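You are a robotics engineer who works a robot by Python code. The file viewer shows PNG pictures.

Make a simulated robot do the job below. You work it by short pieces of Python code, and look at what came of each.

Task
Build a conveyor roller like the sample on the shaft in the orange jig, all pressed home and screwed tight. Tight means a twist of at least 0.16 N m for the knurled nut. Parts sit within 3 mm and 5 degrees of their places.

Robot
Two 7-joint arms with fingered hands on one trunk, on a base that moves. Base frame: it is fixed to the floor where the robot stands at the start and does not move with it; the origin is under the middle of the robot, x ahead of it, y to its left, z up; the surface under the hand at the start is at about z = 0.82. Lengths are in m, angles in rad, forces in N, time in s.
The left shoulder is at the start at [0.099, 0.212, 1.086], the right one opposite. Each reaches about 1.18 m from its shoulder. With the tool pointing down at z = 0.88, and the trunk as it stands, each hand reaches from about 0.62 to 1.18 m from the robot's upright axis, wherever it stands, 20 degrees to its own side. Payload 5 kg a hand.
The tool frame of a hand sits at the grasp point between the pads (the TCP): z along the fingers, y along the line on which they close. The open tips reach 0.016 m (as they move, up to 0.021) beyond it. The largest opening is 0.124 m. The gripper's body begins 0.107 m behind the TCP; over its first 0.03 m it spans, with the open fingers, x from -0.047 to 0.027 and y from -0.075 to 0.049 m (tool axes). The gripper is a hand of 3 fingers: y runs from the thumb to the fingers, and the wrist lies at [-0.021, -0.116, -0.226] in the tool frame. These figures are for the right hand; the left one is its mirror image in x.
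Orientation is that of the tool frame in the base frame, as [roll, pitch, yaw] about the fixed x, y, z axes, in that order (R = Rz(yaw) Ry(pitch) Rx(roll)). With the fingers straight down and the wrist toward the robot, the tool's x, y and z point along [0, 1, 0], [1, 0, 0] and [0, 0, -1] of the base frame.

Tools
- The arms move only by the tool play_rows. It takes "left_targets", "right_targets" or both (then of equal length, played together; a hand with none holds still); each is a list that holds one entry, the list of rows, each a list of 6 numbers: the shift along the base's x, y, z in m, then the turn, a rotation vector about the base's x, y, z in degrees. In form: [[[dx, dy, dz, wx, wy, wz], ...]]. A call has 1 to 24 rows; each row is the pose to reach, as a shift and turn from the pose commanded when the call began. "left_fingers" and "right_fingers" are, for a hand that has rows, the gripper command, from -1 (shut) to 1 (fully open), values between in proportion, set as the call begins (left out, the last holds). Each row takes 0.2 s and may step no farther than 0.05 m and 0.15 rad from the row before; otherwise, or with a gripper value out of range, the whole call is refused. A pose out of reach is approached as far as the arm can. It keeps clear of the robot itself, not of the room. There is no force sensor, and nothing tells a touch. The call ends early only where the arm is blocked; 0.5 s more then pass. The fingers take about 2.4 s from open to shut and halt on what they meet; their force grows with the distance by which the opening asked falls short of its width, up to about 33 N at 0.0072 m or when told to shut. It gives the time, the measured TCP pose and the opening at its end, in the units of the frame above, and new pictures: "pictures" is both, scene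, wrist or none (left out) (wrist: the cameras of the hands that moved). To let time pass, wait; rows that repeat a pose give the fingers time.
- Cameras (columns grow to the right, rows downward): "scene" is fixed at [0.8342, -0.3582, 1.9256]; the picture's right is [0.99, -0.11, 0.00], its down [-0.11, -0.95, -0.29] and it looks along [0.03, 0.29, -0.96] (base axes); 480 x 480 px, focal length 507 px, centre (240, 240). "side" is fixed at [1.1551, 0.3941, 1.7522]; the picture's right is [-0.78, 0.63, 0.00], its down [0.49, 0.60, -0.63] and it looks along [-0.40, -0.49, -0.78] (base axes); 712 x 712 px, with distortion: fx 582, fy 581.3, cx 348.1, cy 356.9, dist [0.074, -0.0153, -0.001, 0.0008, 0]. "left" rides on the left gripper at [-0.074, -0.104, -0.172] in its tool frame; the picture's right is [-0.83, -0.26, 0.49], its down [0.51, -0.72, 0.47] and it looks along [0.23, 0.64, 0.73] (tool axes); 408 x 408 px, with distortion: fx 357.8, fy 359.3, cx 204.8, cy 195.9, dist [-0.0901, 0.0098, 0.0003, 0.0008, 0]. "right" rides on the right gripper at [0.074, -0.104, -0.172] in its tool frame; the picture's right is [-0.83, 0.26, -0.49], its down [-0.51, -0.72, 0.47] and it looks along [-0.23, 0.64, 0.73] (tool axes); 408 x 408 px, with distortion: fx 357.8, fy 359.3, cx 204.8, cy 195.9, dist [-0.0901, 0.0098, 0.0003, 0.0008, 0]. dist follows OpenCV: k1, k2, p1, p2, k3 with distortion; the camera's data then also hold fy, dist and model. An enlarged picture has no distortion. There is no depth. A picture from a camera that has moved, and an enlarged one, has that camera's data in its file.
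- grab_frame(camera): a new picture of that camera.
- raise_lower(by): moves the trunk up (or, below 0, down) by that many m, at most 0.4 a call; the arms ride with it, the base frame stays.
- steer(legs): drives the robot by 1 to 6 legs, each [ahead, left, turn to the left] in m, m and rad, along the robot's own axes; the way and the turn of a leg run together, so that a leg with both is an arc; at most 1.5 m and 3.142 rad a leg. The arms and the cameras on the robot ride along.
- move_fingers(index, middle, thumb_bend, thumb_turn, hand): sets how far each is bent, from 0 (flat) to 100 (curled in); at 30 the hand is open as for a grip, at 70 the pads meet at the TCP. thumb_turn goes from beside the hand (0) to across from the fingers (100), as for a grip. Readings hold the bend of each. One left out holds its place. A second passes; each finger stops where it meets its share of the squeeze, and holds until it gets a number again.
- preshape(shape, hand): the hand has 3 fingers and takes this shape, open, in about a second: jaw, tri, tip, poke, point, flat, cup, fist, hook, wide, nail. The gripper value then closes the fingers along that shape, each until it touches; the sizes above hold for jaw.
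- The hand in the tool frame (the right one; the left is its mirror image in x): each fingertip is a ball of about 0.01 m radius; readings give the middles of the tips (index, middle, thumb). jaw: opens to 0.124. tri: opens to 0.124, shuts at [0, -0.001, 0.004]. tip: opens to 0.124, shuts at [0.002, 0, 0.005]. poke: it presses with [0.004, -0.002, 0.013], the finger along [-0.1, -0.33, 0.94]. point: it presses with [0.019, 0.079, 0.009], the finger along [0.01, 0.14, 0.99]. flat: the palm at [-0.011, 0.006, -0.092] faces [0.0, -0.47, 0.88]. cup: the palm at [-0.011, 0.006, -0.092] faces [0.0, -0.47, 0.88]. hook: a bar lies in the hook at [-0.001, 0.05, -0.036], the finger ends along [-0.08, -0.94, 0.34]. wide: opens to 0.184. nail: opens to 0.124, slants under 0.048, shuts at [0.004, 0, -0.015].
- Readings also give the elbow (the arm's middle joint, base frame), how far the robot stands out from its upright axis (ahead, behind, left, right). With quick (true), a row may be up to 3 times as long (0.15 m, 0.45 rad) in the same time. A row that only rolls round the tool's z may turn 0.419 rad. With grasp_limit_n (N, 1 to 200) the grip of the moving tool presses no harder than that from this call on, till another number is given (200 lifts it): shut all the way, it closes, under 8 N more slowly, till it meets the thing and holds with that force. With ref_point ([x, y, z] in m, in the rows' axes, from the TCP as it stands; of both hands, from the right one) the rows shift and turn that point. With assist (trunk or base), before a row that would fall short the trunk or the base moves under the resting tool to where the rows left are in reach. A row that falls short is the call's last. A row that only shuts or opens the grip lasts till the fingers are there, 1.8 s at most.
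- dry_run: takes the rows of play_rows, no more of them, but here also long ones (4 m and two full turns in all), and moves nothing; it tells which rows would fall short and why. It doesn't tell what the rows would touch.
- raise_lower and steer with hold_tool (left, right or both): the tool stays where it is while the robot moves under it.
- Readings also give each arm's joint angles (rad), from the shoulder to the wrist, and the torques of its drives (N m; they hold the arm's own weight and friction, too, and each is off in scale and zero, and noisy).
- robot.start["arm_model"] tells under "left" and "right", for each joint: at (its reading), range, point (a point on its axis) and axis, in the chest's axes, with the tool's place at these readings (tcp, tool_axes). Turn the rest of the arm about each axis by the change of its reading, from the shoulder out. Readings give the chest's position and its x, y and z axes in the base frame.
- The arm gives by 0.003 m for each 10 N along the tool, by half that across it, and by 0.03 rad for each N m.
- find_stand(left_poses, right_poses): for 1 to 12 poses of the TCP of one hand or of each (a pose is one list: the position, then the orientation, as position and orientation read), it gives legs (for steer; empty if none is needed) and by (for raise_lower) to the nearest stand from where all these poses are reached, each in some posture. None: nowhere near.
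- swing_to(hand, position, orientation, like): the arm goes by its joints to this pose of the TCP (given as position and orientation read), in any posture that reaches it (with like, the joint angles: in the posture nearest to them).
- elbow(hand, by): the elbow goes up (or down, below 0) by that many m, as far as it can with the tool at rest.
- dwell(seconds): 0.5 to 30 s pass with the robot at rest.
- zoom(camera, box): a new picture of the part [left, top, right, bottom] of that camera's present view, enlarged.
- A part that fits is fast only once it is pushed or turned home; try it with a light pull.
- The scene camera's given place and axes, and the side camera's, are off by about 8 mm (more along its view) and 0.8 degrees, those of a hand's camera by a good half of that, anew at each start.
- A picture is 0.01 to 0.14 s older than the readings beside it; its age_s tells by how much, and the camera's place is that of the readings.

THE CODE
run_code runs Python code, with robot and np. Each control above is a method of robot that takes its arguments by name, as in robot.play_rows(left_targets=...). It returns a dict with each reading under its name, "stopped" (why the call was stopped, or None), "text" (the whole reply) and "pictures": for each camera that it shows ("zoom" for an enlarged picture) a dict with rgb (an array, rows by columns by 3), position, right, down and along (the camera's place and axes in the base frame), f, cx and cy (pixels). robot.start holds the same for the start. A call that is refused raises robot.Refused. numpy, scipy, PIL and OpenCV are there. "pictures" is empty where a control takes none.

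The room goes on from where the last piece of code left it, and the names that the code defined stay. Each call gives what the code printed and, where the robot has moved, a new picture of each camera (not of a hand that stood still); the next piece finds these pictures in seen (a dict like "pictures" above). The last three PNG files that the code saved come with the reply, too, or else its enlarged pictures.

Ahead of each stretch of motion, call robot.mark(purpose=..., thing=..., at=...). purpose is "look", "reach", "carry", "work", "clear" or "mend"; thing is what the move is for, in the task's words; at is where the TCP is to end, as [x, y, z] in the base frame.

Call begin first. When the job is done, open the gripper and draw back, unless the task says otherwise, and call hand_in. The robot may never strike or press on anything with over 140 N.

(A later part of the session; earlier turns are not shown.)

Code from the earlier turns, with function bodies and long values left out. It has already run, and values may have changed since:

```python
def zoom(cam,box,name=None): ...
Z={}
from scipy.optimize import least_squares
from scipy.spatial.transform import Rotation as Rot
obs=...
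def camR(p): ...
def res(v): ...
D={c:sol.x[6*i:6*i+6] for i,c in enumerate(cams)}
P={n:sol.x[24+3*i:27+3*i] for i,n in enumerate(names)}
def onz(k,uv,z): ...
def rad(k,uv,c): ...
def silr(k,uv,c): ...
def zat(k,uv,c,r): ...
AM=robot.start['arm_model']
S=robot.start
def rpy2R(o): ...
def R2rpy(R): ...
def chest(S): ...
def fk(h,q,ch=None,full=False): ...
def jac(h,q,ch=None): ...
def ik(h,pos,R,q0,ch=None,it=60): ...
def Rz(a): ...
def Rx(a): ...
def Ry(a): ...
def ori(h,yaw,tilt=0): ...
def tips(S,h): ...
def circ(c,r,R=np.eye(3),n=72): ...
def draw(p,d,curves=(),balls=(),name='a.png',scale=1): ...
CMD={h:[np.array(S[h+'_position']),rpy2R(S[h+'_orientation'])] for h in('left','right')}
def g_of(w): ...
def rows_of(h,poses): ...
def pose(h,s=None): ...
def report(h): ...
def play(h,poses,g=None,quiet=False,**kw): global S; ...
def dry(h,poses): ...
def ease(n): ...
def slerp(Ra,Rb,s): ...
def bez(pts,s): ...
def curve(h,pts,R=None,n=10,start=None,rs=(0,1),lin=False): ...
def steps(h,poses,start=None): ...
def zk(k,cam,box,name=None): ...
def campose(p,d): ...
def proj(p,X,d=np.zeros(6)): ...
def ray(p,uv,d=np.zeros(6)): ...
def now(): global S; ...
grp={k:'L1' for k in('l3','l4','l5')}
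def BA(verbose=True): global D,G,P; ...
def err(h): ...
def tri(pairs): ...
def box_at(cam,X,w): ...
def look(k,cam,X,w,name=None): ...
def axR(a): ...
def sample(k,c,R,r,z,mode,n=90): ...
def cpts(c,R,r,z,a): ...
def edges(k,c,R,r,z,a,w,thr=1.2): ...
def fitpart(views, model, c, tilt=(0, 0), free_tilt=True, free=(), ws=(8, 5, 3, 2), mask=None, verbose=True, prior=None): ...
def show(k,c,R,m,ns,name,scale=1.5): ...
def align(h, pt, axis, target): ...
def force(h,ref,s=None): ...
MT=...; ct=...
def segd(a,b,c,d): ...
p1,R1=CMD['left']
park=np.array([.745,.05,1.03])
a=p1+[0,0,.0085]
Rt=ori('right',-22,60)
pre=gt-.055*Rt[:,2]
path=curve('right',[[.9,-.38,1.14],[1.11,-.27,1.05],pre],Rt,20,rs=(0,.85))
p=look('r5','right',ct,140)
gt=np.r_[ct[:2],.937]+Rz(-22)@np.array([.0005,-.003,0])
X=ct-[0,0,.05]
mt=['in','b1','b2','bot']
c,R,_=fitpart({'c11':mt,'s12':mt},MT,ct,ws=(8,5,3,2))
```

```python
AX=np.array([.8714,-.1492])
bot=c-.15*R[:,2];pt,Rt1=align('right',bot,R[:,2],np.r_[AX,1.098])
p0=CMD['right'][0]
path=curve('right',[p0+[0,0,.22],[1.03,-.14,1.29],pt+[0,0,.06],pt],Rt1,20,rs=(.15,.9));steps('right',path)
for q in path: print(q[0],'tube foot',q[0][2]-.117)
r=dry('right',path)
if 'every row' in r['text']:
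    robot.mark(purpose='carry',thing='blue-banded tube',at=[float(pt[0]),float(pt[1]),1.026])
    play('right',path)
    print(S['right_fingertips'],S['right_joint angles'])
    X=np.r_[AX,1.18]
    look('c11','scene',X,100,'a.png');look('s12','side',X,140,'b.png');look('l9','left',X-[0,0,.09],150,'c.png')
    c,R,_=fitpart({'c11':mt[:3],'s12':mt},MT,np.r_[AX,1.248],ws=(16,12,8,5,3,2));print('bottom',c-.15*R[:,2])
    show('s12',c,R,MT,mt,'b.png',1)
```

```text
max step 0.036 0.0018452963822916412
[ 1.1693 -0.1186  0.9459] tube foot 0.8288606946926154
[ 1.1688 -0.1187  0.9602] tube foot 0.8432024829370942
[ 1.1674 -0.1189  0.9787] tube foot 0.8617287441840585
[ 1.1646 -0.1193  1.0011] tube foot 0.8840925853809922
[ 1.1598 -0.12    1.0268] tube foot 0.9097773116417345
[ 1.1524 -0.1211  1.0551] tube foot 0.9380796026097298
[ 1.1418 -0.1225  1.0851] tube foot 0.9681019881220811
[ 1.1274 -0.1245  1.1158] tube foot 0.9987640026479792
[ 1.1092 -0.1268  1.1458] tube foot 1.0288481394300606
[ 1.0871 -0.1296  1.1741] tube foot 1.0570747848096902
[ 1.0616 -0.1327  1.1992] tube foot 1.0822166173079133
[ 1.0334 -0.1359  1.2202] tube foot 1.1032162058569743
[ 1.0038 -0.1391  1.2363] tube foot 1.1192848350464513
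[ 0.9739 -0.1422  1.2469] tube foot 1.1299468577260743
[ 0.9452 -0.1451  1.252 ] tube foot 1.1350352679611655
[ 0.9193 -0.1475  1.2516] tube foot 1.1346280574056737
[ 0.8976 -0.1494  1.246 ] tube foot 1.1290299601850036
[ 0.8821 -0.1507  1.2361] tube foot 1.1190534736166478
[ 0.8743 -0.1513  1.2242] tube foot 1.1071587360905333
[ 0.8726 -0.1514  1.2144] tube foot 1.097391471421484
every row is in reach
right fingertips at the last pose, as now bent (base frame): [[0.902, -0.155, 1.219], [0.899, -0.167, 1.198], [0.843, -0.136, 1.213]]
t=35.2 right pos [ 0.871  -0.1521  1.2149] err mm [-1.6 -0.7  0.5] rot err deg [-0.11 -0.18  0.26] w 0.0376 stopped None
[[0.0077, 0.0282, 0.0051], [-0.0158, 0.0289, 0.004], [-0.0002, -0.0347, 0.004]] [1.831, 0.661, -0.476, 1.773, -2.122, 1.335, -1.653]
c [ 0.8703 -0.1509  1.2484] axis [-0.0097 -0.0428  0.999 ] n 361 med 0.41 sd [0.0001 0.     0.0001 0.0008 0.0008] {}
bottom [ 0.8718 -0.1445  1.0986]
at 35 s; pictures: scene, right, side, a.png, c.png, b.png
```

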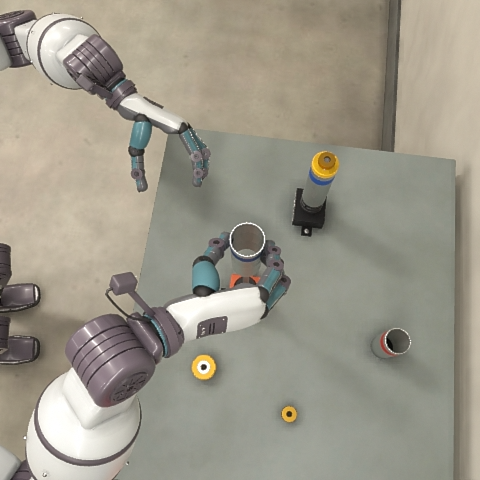

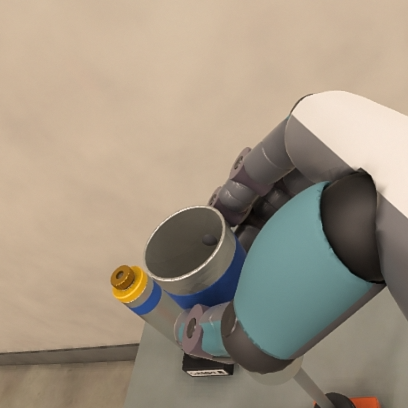

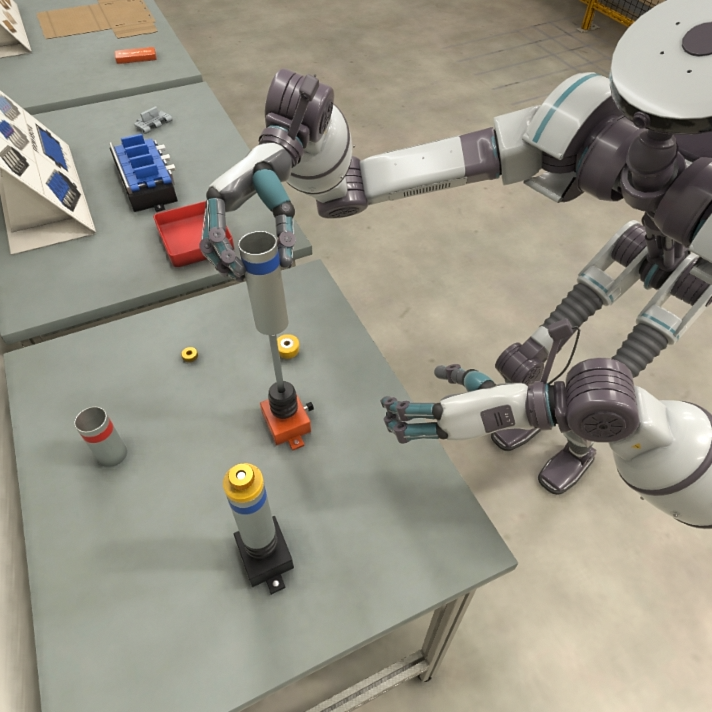

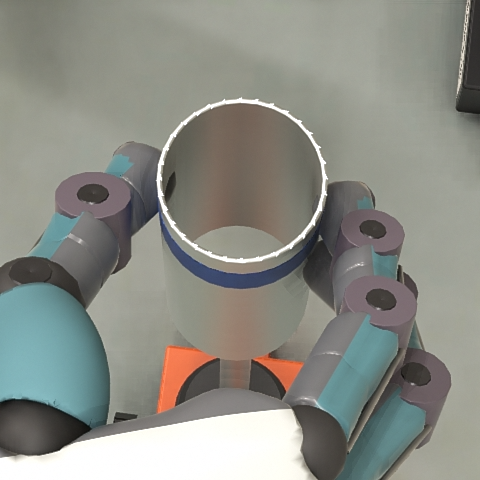

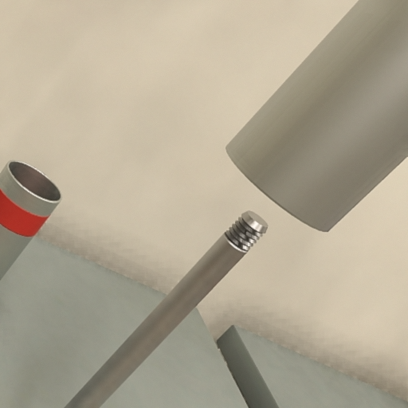

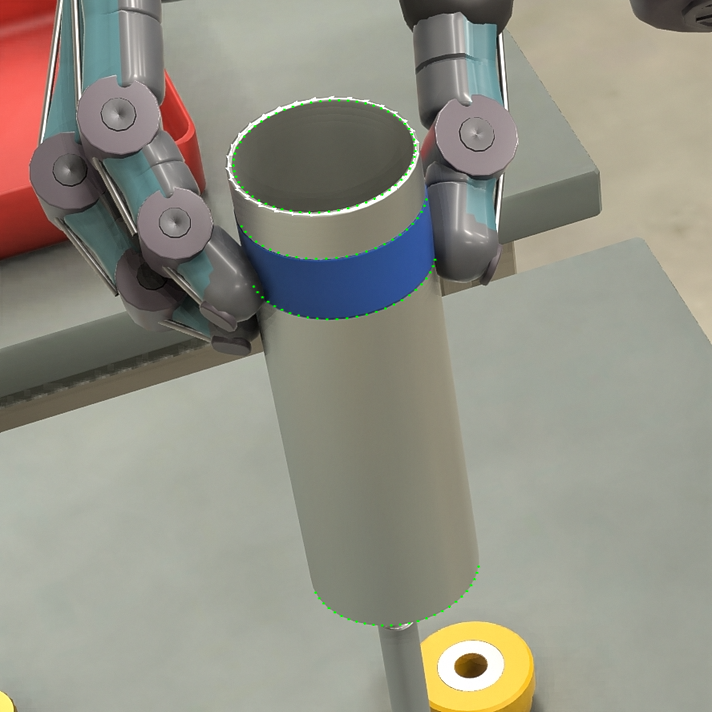

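```python
c,R,_=fitpart({'c11':mt,'s12':mt},MT,c,tilt=(-R[1,2],R[0,2]),ws=(5,3,2));bot=c-.15*R[:,2];print(bot)
pt,Rt1=align('right',bot,R[:,2],np.r_[AX,.9234+.007])
path=curve('right',[pt+[0,0,.1],pt],Rt1,10,rs=(0,.6));steps('right',path)
play('right',path)
X=np.r_[AX,1.0]
look('c11','scene',X,80,'a.png');look('s12','side',X,130,'b.png');look('l9','left',np.r_[AX,.93],100,'c.png')
c,R,_=fitpart({'c11':mt[:3],'s12':mt},MT,np.r_[AX,1.08],ws=(16,12,8,5,3,2));print('bottom',c-.15*R[:,2])
show('s12',c,R,MT,mt,'b.png',1);show('l9',c,R,MT,['bot'],'c.png')
```

```text
c [ 0.8704 -0.151   1.2484] axis [-0.0086 -0.0428  0.999 ] n 393 med 0.45 sd [0.0001 0.     0.     0.0007 0.001 ] {}
[ 0.8716 -0.1445  1.0986]
max step 0.0232 0.010064871410698145
t=37.6 right pos [ 0.8728 -0.1523  1.0454] err mm [-0.6 -1.2 -1.1] rot err deg [ 0.3  -0.37  0.13] w 0.037 stopped None
c [ 0.8709 -0.1504  1.0787] axis [-0.0294 -0.0173  0.9994] n 368 med 0.44 sd [0.0001 0.     0.0001 0.0008 0.0008] {}
bottom [ 0.8753 -0.1478  0.9288]
at 38 s; pictures: scene, right, side, a.png, b.png, c.png
```

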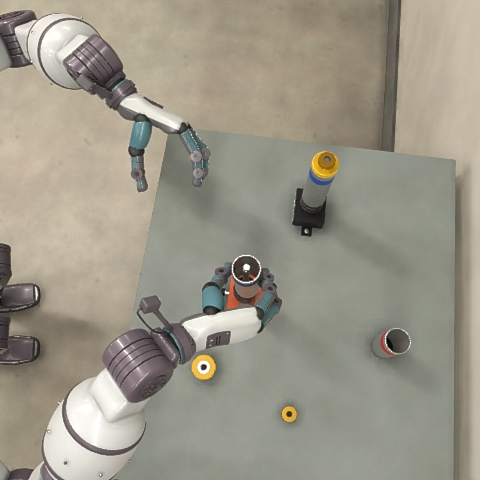

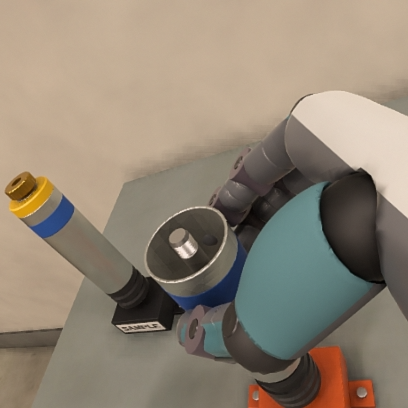

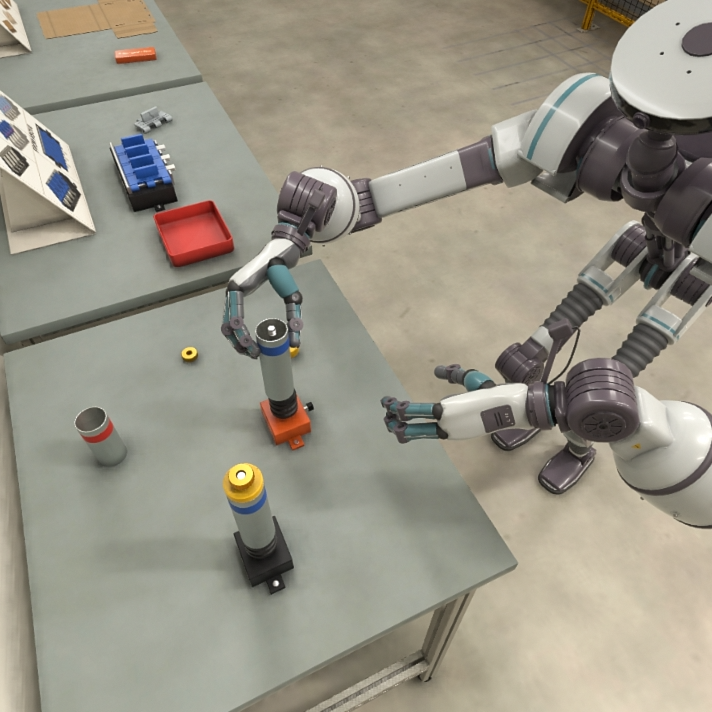

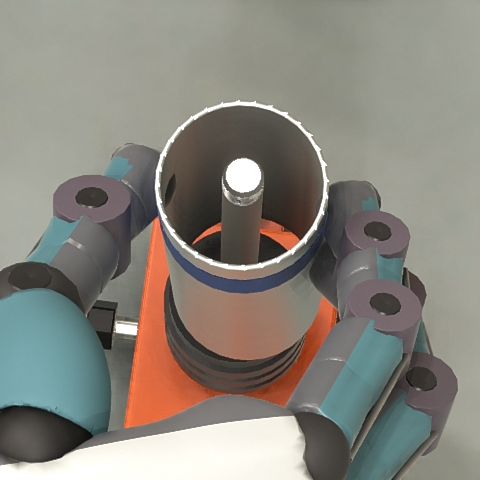

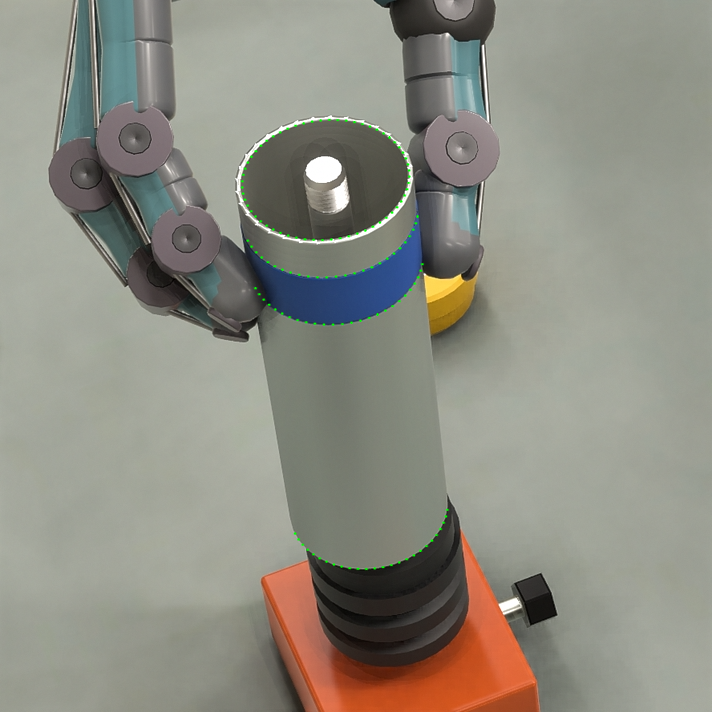

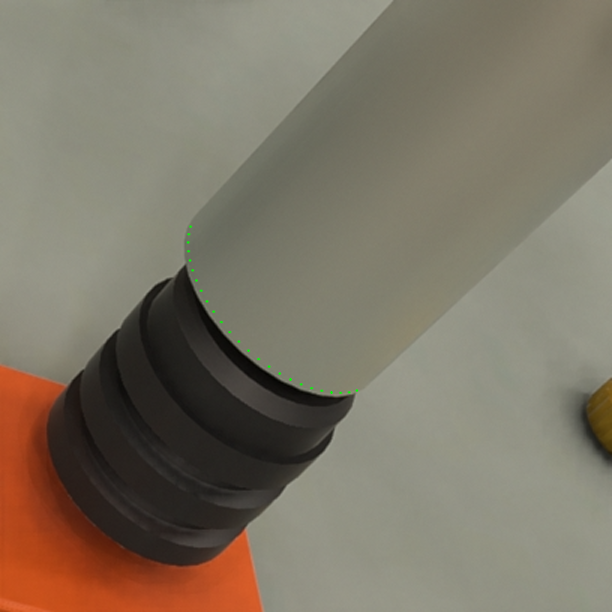

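```python
bot=c-.15*R[:,2];ref=S
ax=R[:,2]+np.array([-.005,-.004,0]);ax/=np.linalg.norm(ax);bot2=bot+np.array([.0006,.0005,0])
pt,Rt1=align('right',bot2,ax,np.r_[AX,.9234+.003])
path=curve('right',[pt],Rt1,2,lin=True)+[(pt-[0,0,z],Rt1) for z in(.003,.007,.011)]
play('right',path);print(force('right',ref),S['right_fingertips'])
look('c11','scene',X,80,'a.png');look('s12','side',X,130,'b.png');look('l9','left',np.r_[AX,.93],100,'c.png')
c,R,_=fitpart({'c11':mt[:3],'s12':mt},MT,np.r_[AX,1.067],ws=(16,12,8,5,3,2));print('bottom',c-.15*R[:,2])
show('s12',c,R,MT,mt,'b.png',1);show('l9',c,R,MT,['bot'],'c.png')
```

```text
t=39.0 right pos [ 0.8727 -0.1512  1.0325] err mm [-0.2 -0.6 -0.7] rot err deg [-0.07 -0.39  0.2 ] w 0.037 stopped None
[-0.4 -0.8  0.5] [[0.0077, 0.0282, 0.0051], [-0.0146, 0.0308, 0.0042], [-0.0015, -0.0338, 0.004]]
c [ 0.8719 -0.1486  1.0663] axis [0.0105 0.0006 0.9999] n 368 med 0.27 sd [0.0001 0.     0.0001 0.0007 0.0008] {}
bottom [ 0.8703 -0.1487  0.9163]
at 39 s; pictures: scene, right, side, a.png, b.png, c.png
```

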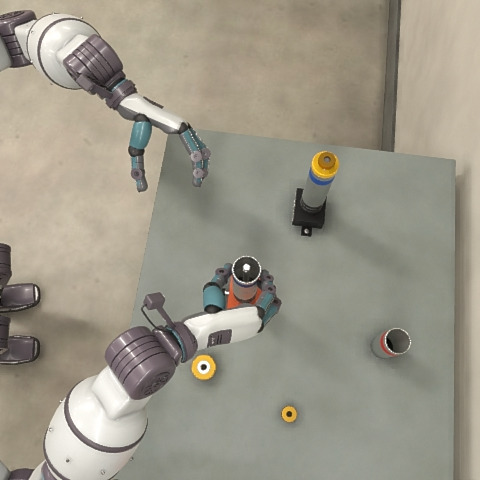

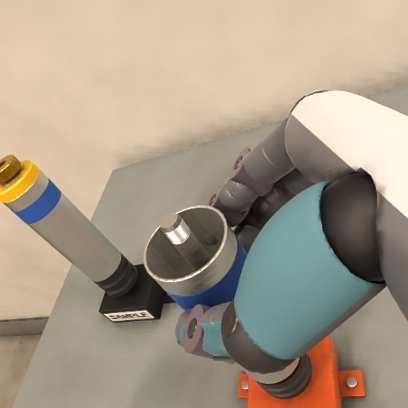

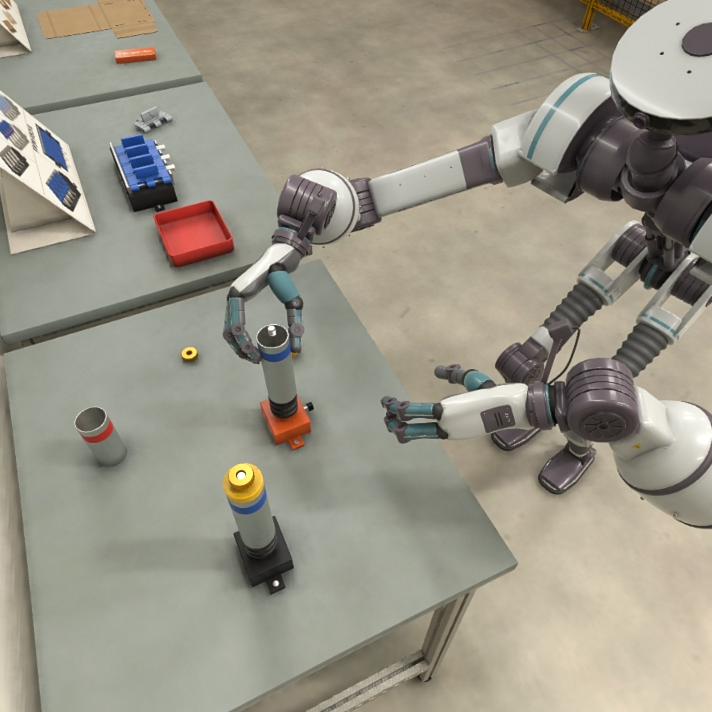

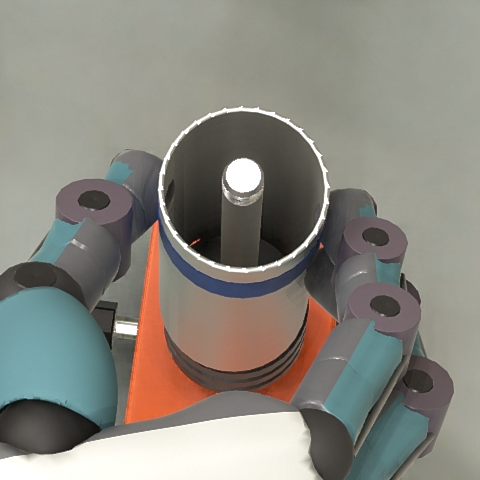

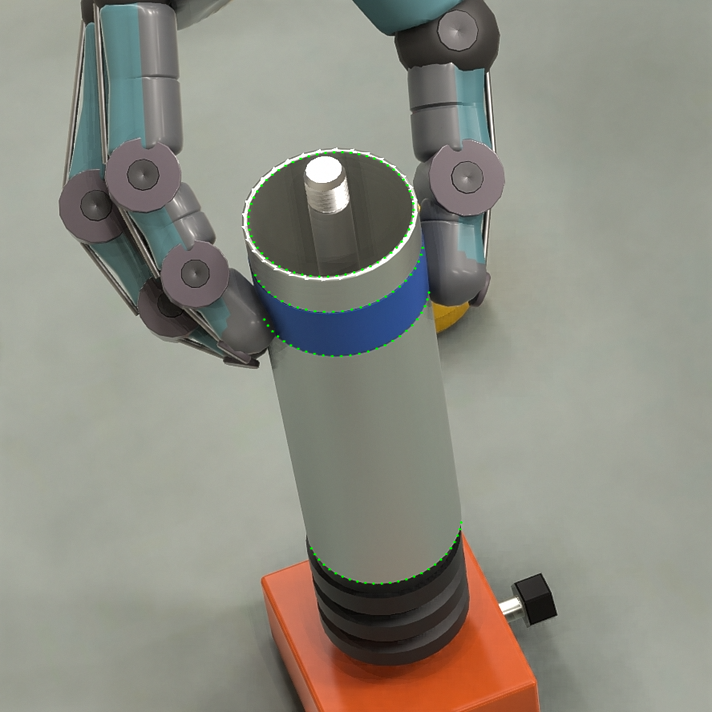

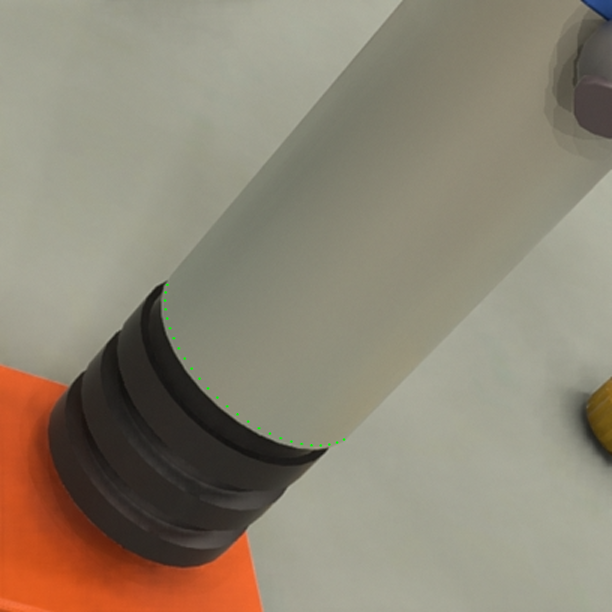

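```python
robot.mark(purpose='work',thing='blue-banded tube',at=[.8725,-.1515,1.025])
ref=S;pt,Rt1=CMD['right'];pt=pt+[-.0003,-.0003,0]
play('right',[(pt-[0,0,z],Rt1) for z in(.003,.006,.009,.012,.015,.017)]);print(force('right',ref),S['right_fingertips'])
def tube_check(z):
    look('c11','scene',X,80,'a.png');look('s12','side',X,130,'b.png');look('l9','left',np.r_[AX,.92],80,'c.png')
    c,R,_=fitpart({'c11':mt[:3],'s12':mt},MT,np.r_[AX,z],ws=(16,12,8,5,3,2));print('bottom',c-.15*R[:,2]);return c,R
c,R=tube_check(1.062)
```

```text
t=40.7 right pos [ 0.8713 -0.1523  1.0245] err mm [-1.3 -1.4  8.3] rot err deg [-0.02 -0.84  0.2 ] w 0.0372 stopped None
[ -3.5   0.3 -15.9] [[0.0077, 0.0282, 0.0051], [-0.0146, 0.0308, 0.0042], [-0.0001, -0.0339, 0.0031]]
c [ 0.8704 -0.15    1.0592] axis [-0.0048 -0.0072  1.    ] n 359 med 0.26 sd [0.     0.     0.0001 0.0007 0.0008] {}
bottom [ 0.8711 -0.1489  0.9092]
at 41 s; pictures: scene, right, side, a.png, b.png, c.png
```

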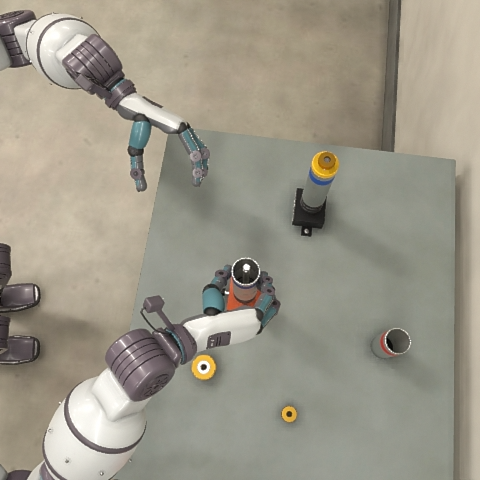

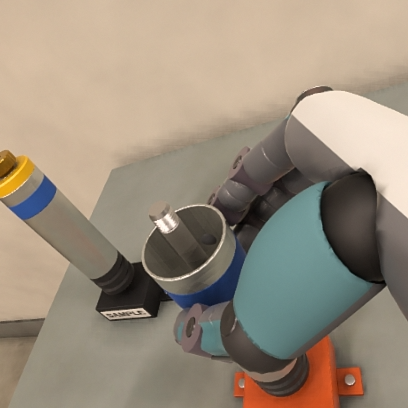

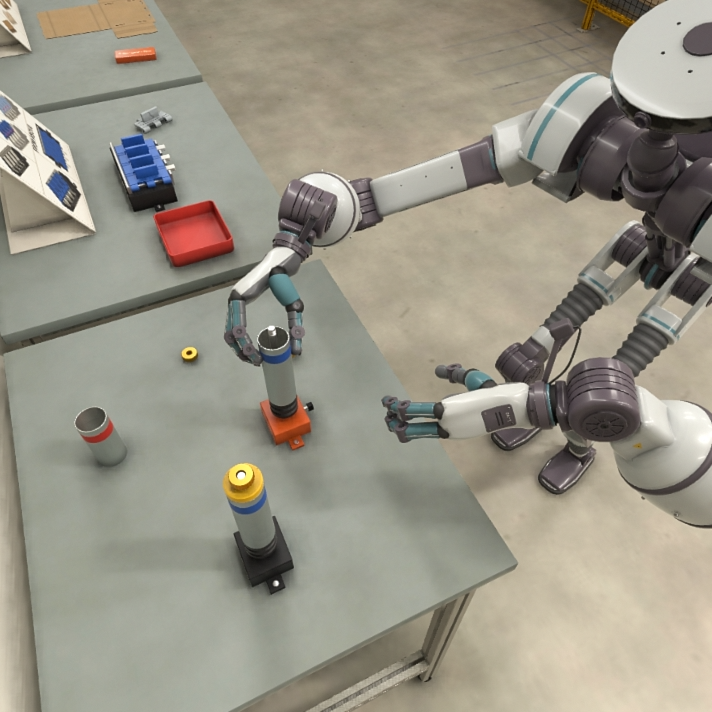

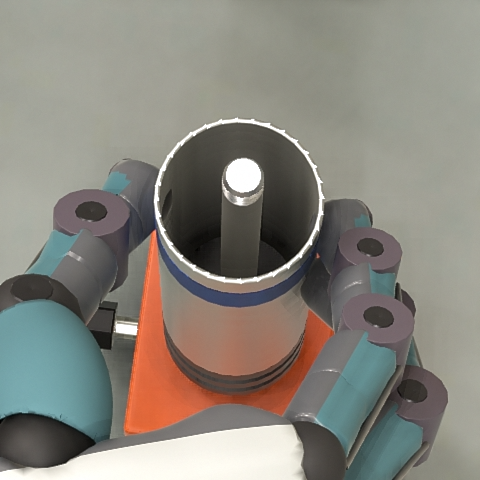

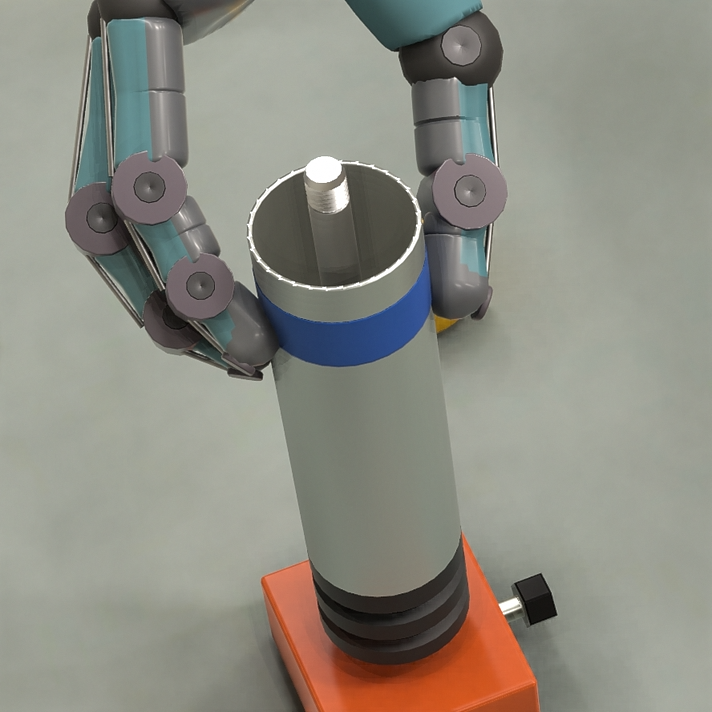

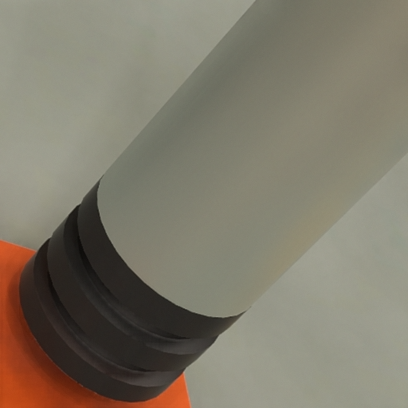

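```python
pt,Rt1=CMD['right']
play('right',[(pt+[0,0,z],Rt1) for z in(.004,.008,.011,.0135)]);print(force('right',ref),S['right_fingertips'])
c,R=tube_check(1.061)
```

```text
t=42.5 right pos [ 0.8733 -0.1516  1.0299] err mm [ 0.7 -0.7  0.2] rot err deg [-0.24 -0.35  0.27] w 0.0365 stopped None
[-2.1  0.1  0.6] [[0.0077, 0.0282, 0.0051], [-0.0164, 0.0302, 0.0049], [-0.0011, -0.0339, 0.0041]]
c [ 0.8715 -0.1489  1.0629] axis [0.0019 0.0002 1.    ] n 360 med 0.26 sd [0.     0.     0.0001 0.0007 0.0008] {}
bottom [ 0.8712 -0.1489  0.9129]
at 43 s; pictures: scene, right, side, a.png, b.png, c.png
```

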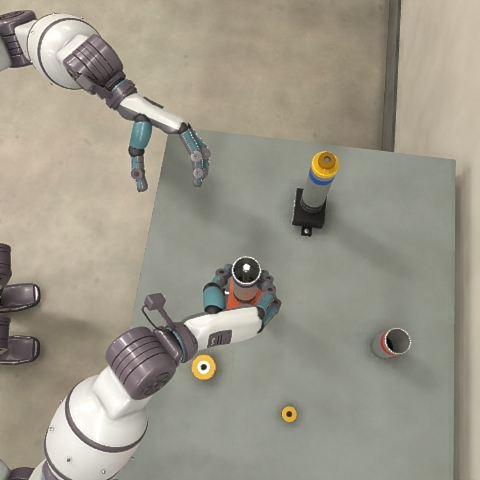

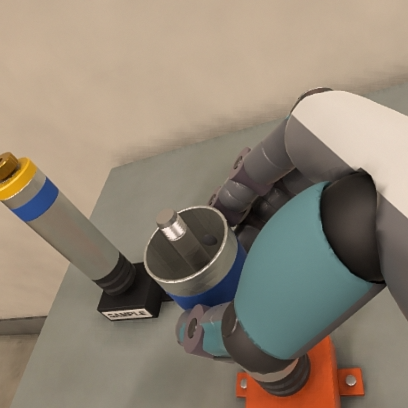

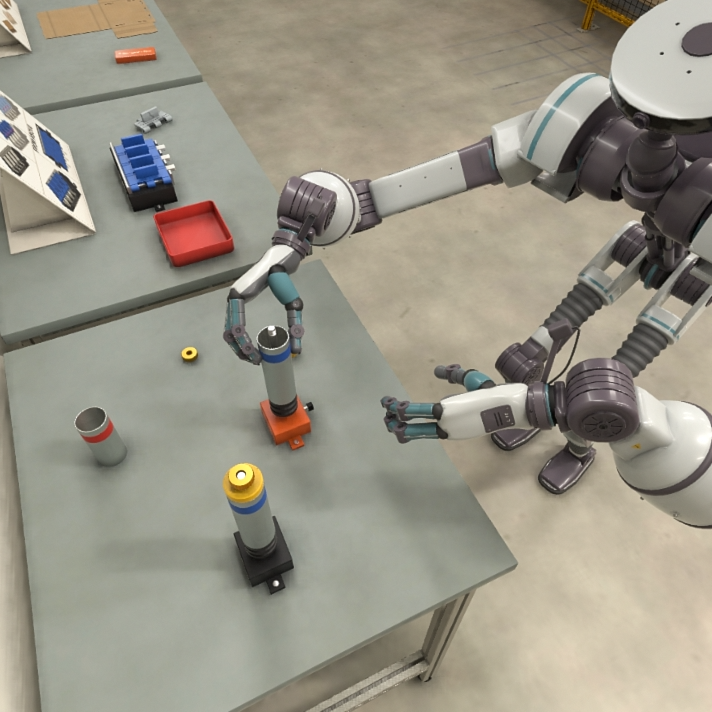

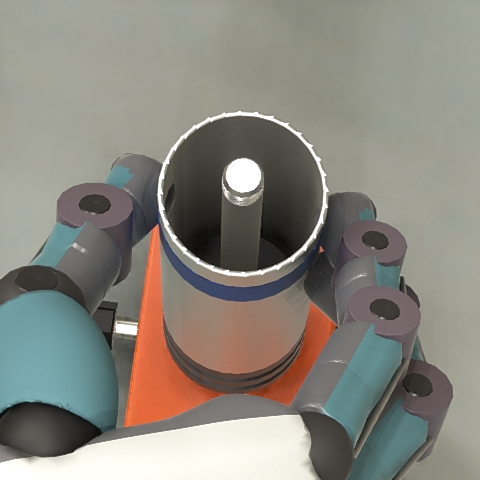

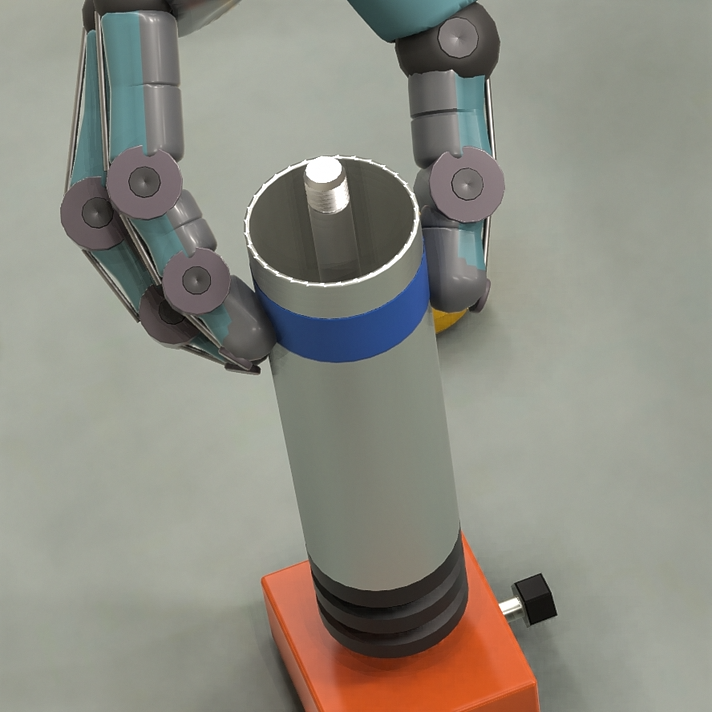

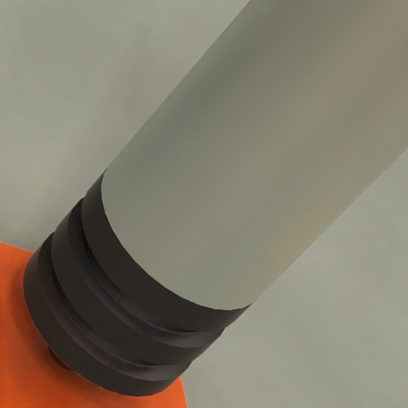

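```python
lo,hi=np.array(AM['right']['range']).T
print(S['text'][-520:])
def ikc(h,pos,R,q0,ch=None):
    lo,hi=np.array(AM[h]['range']).T;mid=(lo+hi)/2;half=(hi-lo)/2
    def f(q):
        p,Rt=fk(h,q,ch);return np.r_[(p-pos)*100,Rot.from_matrix(Rt@R.T).as_rotvec()*30,.05*((q-mid)/half)**4,.05*(q-q0)]
    s=least_squares(f,np.clip(q0,lo+1e-4,hi-1e-4),bounds=(lo,hi),max_nfev=60);return s.x,np.linalg.norm(s.fun[:6])/100
q0=np.array(S['right_joint angles'])
for pos in([.769,-.291,.843],[.871,-.149,1.12]):
    q,e=ikc('right',np.array(pos),ori('right',0),q0);print(pos,q.round(2),round(e,4),fk('right',q,full=True)[2][3])
qz,_=ikc('right',np.array([.871,-.149,1.095]),ori('right',0),q0)
for sg in(1,-1):
    q=qz
    for yaw in range(0,181,20):
        q,e=ikc('right',np.array([.871,-.149,1.095]),ori('right',sg*yaw),q);print(sg*yaw,q.round(2),round(e,4),fk('right',q,full=True)[2][3].round(2))
```

```text
0.0339, 0.0041]]
right_joint angles: [1.539, 0.719, -0.501, 1.874, -2.232, 1.176, -1.682]
right_joint torques: [39.29, 11.2, 16.58, 8.33, -0.1, -2.44, 0.26]
right_elbow: [0.4111, -0.5122, 0.8845]
right joints allow a turn about the tool's z of: [5.236, -0.873]
trunk travel left (down, up): [-0.275, 0.288]
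robot x, y, heading: [-0.0001, -0.0012, 0.0]
stands out: [0.934, 0.297, 0.633, 0.611]
chest position: [0.0825, 0.0002, 1.0975]
chest axes: [[0.8071, 0.0001, -0.5904], [0.0, 1.0, 0.0001], [0.5904, -0.0001, 0.8071]]
[0.769, -0.291, 0.843] [ 1.62  1.02 -0.88  1.98 -2.24  1.4  -2.34] 0.0 [ 0.3404 -0.6044  0.9538]
[0.871, -0.149, 1.12] [ 2.22  0.6  -1.02  1.55 -2.09  1.7  -2.37] 0.0 [ 0.5108 -0.4558  1.1107]
0 [ 2.26  0.65 -1.15  1.58 -2.03  1.61 -2.31] 0.0 [ 0.5  -0.47  1.12]
20 [ 2.31  0.7  -1.22  1.54 -1.81  1.42 -2.66] 0.0 [ 0.48 -0.49  1.14]
40 [ 2.36  0.72 -1.31  1.49 -1.57  1.3  -3.  ] 0.0148 [ 0.47 -0.5   1.15]
60 [ 2.35  0.75 -1.31  1.62 -1.57  1.25 -3.  ] 0.1045 [ 0.47 -0.51  1.15]
80 [ 2.41  0.78 -1.4   1.73 -1.57  1.16 -3.  ] 0.1947 [ 0.46 -0.52  1.17]
100 [ 2.97  0.69 -2.35  1.92 -1.78  0.29 -3.  ] 0.2735 [ 0.39 -0.5   1.33]
120 [ 2.55  0.14 -2.57  0.28 -2.86 -2.01 -1.8 ] 0.0802 [ 0.56 -0.26  1.22]
140 [ 2.62  0.17 -2.57  0.47 -2.86 -2.01 -2.06] 0.1051 [ 0.55 -0.27  1.25]
160 [ 2.67  0.18 -2.57  0.59 -2.86 -2.01 -2.29] 0.1511 [ 0.54 -0.28  1.27]
180 [ 2.71  0.17 -2.57  0.68 -2.86 -2.01 -2.52] 0.207 [ 0.53 -0.27  1.29]
0 [ 2.26  0.65 -1.15  1.58 -2.03  1.61 -2.31] 0.0 [ 0.5  -0.47  1.12]
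-20 [ 2.39  0.62 -1.34  1.57 -2.05  1.71 -1.95] 0.0 [ 0.5  -0.46  1.17]
-40 [ 2.51  0.55 -1.53  1.51 -1.98  1.81 -1.61] 0.0 [ 0.5  -0.43  1.22]
-60 [ 2.63  0.46 -1.73  1.4  -1.82  1.89 -1.3 ] 0.0 [ 0.51 -0.39  1.26]
-80 [ 2.71  0.35 -1.91  1.26 -1.62  1.95 -1.03] 0.0 [ 0.51 -0.34  1.3 ]
-100 [ 2.75  0.23 -2.09  1.08 -1.37  2.01 -0.8 ] 0.0 [ 0.51 -0.29  1.32]
-120 [ 2.81  0.07 -2.43  0.88 -0.97  2.01 -0.64] 0.0 [ 0.51 -0.22  1.34]
-140 [ 2.82  0.05 -2.57  0.84 -0.71  2.01 -0.36] 0.0218 [ 0.51 -0.21  1.34]
-160 [ 2.81  0.08 -2.57  0.83 -0.53  2.01 -0.01] 0.0386 [ 0.51 -0.23  1.33]
-180 [ 2.78  0.11 -2.57  0.77 -0.34  2.01  0.34] 0.0391 [ 0.52 -0.25  1.32]
at 43 s; pictures: none, as the robot has not moved
```

```python
pt,Rt1=CMD['right']
robot.mark(purpose='work',thing='blue-banded tube',at=[.873,-.1515,1.026])
play('right',[(pt-[0,0,z],Rt1) for z in(.0025,.005)])
MY={'hole':[.0066,0,'all'],'steel':[.0132,0,'all'],'top':[.0235,0,'all'],'fl':[.025,-.012,'front'],'bot':[.0215,-.025,'front']}
my=list(MY)
cy,_,MY=fitpart({'r1':my,'c6':my[:2],'s2':my},MY,P['yellow'],free_tilt=False,free=[('hole',0),('steel',0),('top',0),('fl',1),('bot',0)],ws=(4,3,2))
show('r1',cy,np.eye(3),MY,my,'a.png')
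Ry_=ori('right',-10,0)
gy=np.r_[cy[:2],.8448]+Ry_@np.array([.0022,.001,0]);pre=gy+[0,0,.045]
a=CMD['right'][0];back=np.array([-.374,-.927,0])
robot.mark(purpose='clear',thing='blue-banded tube',at=(a+.07*back).tolist())
play('right',[(a,Rt1)]*2+[(a+s*back+[0,0,.2*s],Rt1) for s in(.004,.015,.035,.06)],g=g_of(.085))
a=CMD['right'][0]
path=curve('right',[a+.06*back,pre+[0,0,.07],pre],Ry_,12);steps('right',path)
robot.mark(purpose='reach',thing='yellow end cap',at=gy.tolist())
play('right',path)
print(S['right_joint angles'],S['right_fingertips'])
p=look('s13','side',cy+[0,0,.02],118);draw(p,D['side'],[circ(cy,.0132)],balls=tips(S,'right'),name='b.png')
p=look('r7','right',cy,140);draw(p,D['right'],[circ(cy,.0132),circ(cy,.0066)],balls=tips(S,'right'),name='c.png',scale=1.5)
```

```text
t=43.2 right pos [ 0.8726 -0.1516  1.0257] err mm [-0.  -0.7  1. ] rot err deg [-0.28 -0.44  0.29] w 0.0365 stopped None
c [ 0.7687 -0.2912  0.8453] axis [0. 0. 1.] n 810 med 0.45 sd [0.     0.     0.0001 0.1    0.1   ] {('hole', 0): np.float64(0.0065), ('steel', 0): np.float64(0.0135), ('top', 0): np.float64(0.0236), ('fl', 1): np.float64(-0.0119), ('bot', 0): np.float64(0.0214)}
t=46.3 right pos [ 0.849  -0.2059  1.0375] err mm [-1.2  0.6  0.8] rot err deg [-0.04 -0.05  0.21] w 0.0861 stopped None
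max step 0.0236 0.11571353292794753
t=49.2 right pos [ 0.7697 -0.2889  0.8908] err mm [-0.4  0.3  1. ] rot err deg [0.01 0.03 0.21] w 0.0861 stopped None
[1.651, 0.955, -0.803, 1.998, -2.293, 1.606, -2.204] [[0.0079, 0.0518, 0.0063], [-0.016, 0.0528, 0.0052], [-0.0002, -0.0527, 0.0046]]
at 49 s; pictures: scene, right, side, a.png, b.png, c.png
```

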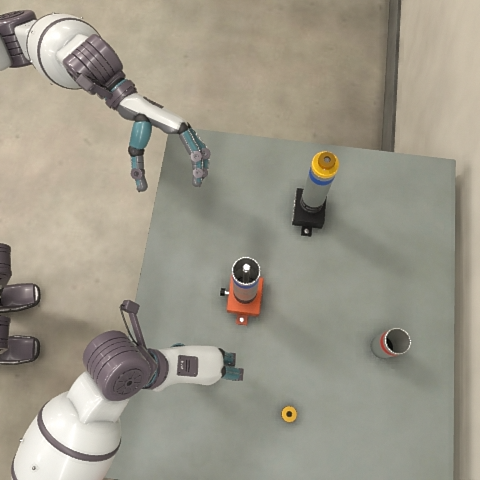

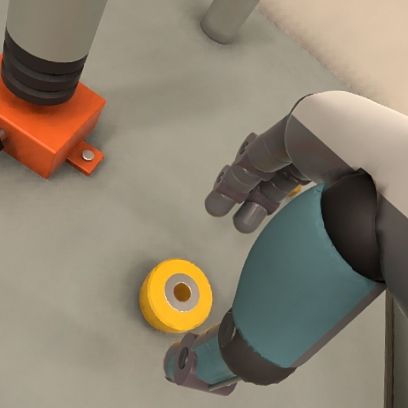

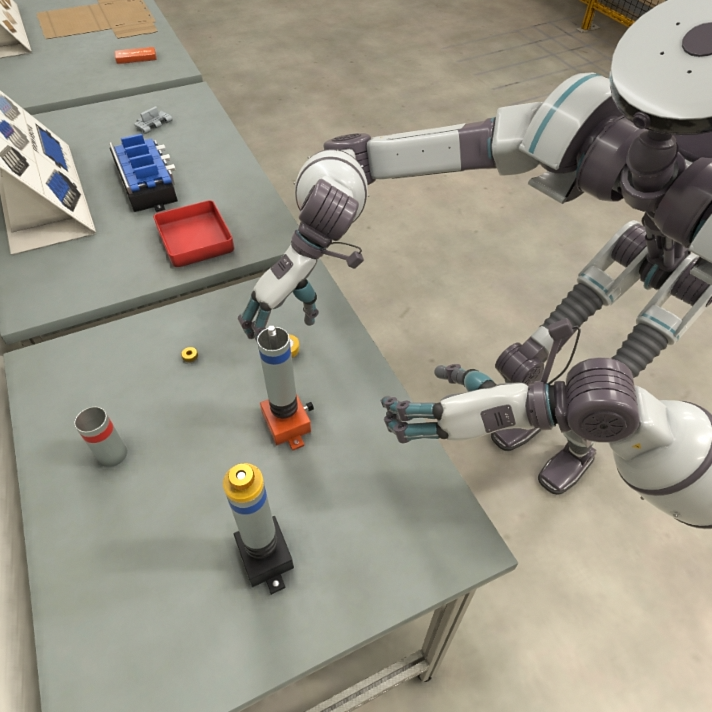

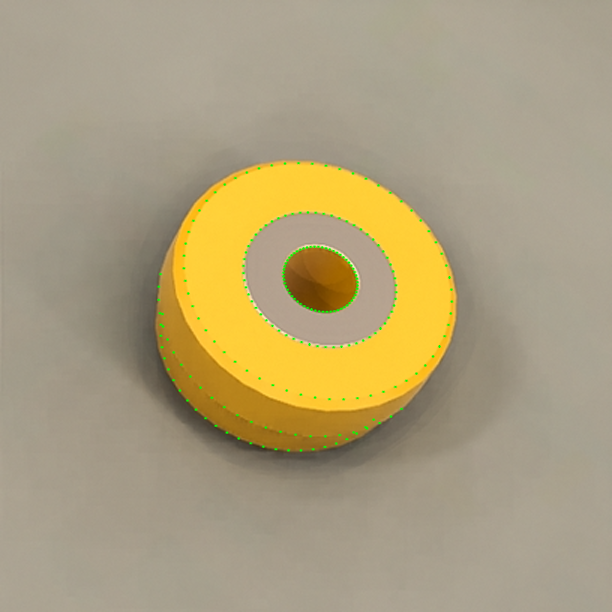

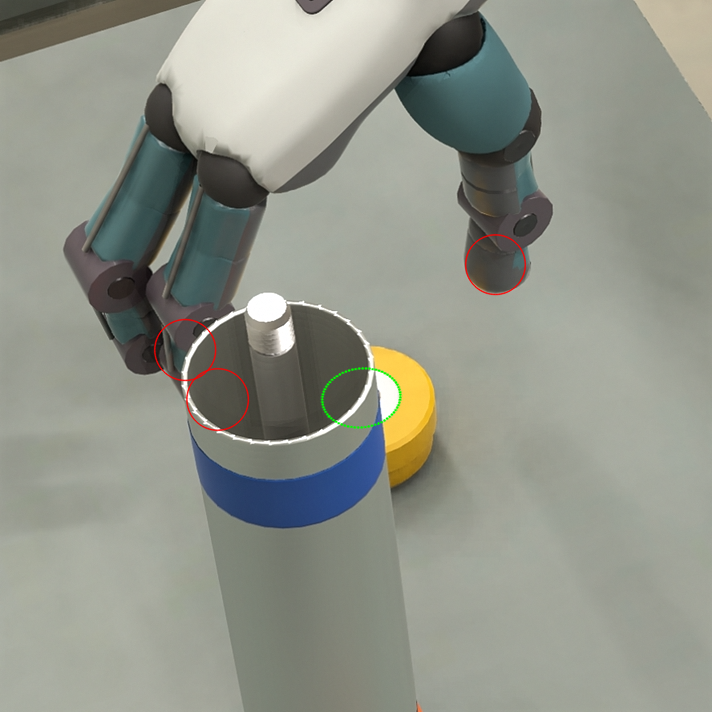

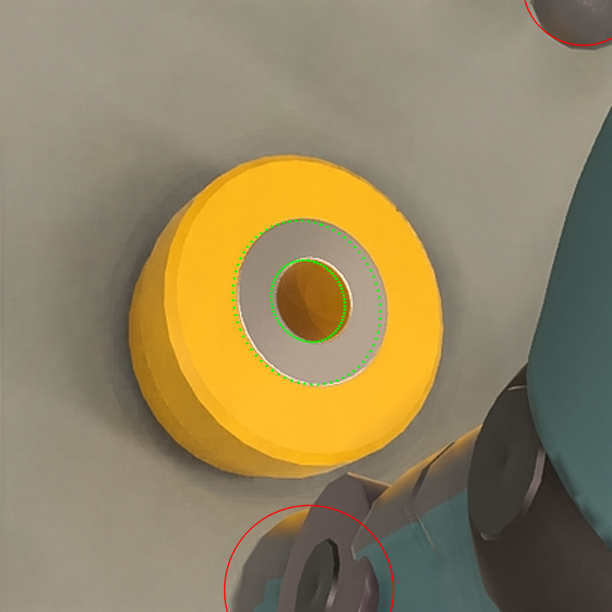

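```python
c1,_,_=fitpart({'r7':my[:2]},MY,cy,free_tilt=False,ws=(6,4,2));obs['yellow']['r7']=tuple(proj(Z['r7'],c1,D['right'])[0]);grp['r7']='R2'
c2,_,_=fitpart({'r5':['in','b1','b2']},MT,ct,free_tilt=False,ws=(10,6,4,2));obs['blue']['r5']=tuple(proj(Z['r5'],c2,D['right'])[0]);grp['r5']='R1'
Dold={k:v.copy() for k,v in D.items()};Pold=dict(P)
BA()
Dnew=D;D=dict(Dold);D['right']=Dnew['right']
gy=np.r_[cy[:2]+(P['yellow']-Pold['yellow'])[:2],.8448]+Ry_@np.array([.0022,.001,0])
play('right',curve('right',[gy-err('right')],Ry_,5))
play('right',[CMD['right']]*2,g=-1)
print(S['right_fingertips'])
look('r8','right',cy,130,'a.png');look('l10','left',cy,90,'b.png')
```

```text
c [ 0.7681 -0.2912  0.8476] axis [0. 0. 1.] n 185 med 0.05 sd [0.0002 0.0002 0.0004 0.1    0.1   ] {}
c [ 1.1683 -0.1171  0.9689] axis [0. 0. 1.] n 161 med 0.28 sd [0.0002 0.0001 0.0002 0.1    0.1   ] {}
cost 11.428817581653528 72 max 1.0213026250029065
scene [ 0.0029  0.0034 -0.0018] [ 0.3293 -0.0214 -0.1365]
side [0.0039 0.0034 0.005 ] [ 0.2286 -0.3871 -0.0417]
left [-0.      0.0007 -0.0028] [ 0.0096  0.2945 -0.3089]
right [-0.0015 -0.0013 -0.0014] [-0.0313  0.0173 -0.1326]
L0 [ 0.      0.0001 -0.0002] [-0.0402  0.0704 -0.0067]
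L1 [-0.0001 -0.0001  0.0002] [ 0.0389 -0.0591 -0.0179]
R0 [ 0.0001 -0.     -0.    ] [-0.0047  0.0167 -0.0158]
R1 [ 0. -0.  0.] [ 0.0058  0.0059 -0.0004]
R2 [-0.0002  0.     -0.    ] [-0.0037 -0.0213  0.0055]
shaft [ 0.8715 -0.1488  1.0838] [0.0006 0.0006 0.0008]
black [0.7914 0.2273 0.8735] [0.0005 0.0004 0.0007]
yellow [ 0.7691 -0.2909  0.8454] [0.0007 0.0007 0.0009]
nut [ 0.9338 -0.4018  0.8345] [0.0008 0.0008 0.001 ]
snut [1.0407 0.0364 1.0869] [0.0006 0.0006 0.0008]
blue [ 1.1696 -0.1161  0.9686] [0.0007 0.0006 0.0009]
red [ 1.1519 -0.2884  0.9338] [0.0008 0.0008 0.001 ]
js- [ 0.859  -0.1994  0.8282] [0.0007 0.0006 0.0008]
ss+ [1.0532 0.0871 0.8282] [0.0006 0.0005 0.0008]
ss- [ 1.0286 -0.014   0.8282] [0.0007 0.0006 0.0009]
j-+ [ 0.8478 -0.1026  0.8547] [0.0007 0.0007 0.0008]
j++ [ 0.9138 -0.1191  0.8548] [0.0007 0.0007 0.0008]
j-- [ 0.8288 -0.1791  0.8547] [0.0007 0.0007 0.0009]
j+- [ 0.8958 -0.1949  0.8547] [0.0007 0.0007 0.0009]
collar [ 0.8715 -0.1487  0.869 ] [0.0005 0.0006 0.0008]
js+ [ 0.884  -0.098   0.8281] [0.0006 0.0006 0.0008]
t=51.2 right pos [ 0.7697 -0.2908  0.8454] err mm [-1.  -1.5  1.6] rot err deg [ 0.1  -0.11  0.21] w 0.0861 stopped None
t=53.7 right pos [ 0.7697 -0.2907  0.8455] err mm [-1.  -1.4  1.7] rot err deg [ 0.1  -0.11  0.21] w 0.0416 stopped None
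[[0.0084, 0.027, 0.0048], [-0.0151, 0.0259, 0.0057], [-0.0007, -0.0383, 0.0038]]
at 54 s; pictures: scene, right, side, a.png, b.png
```

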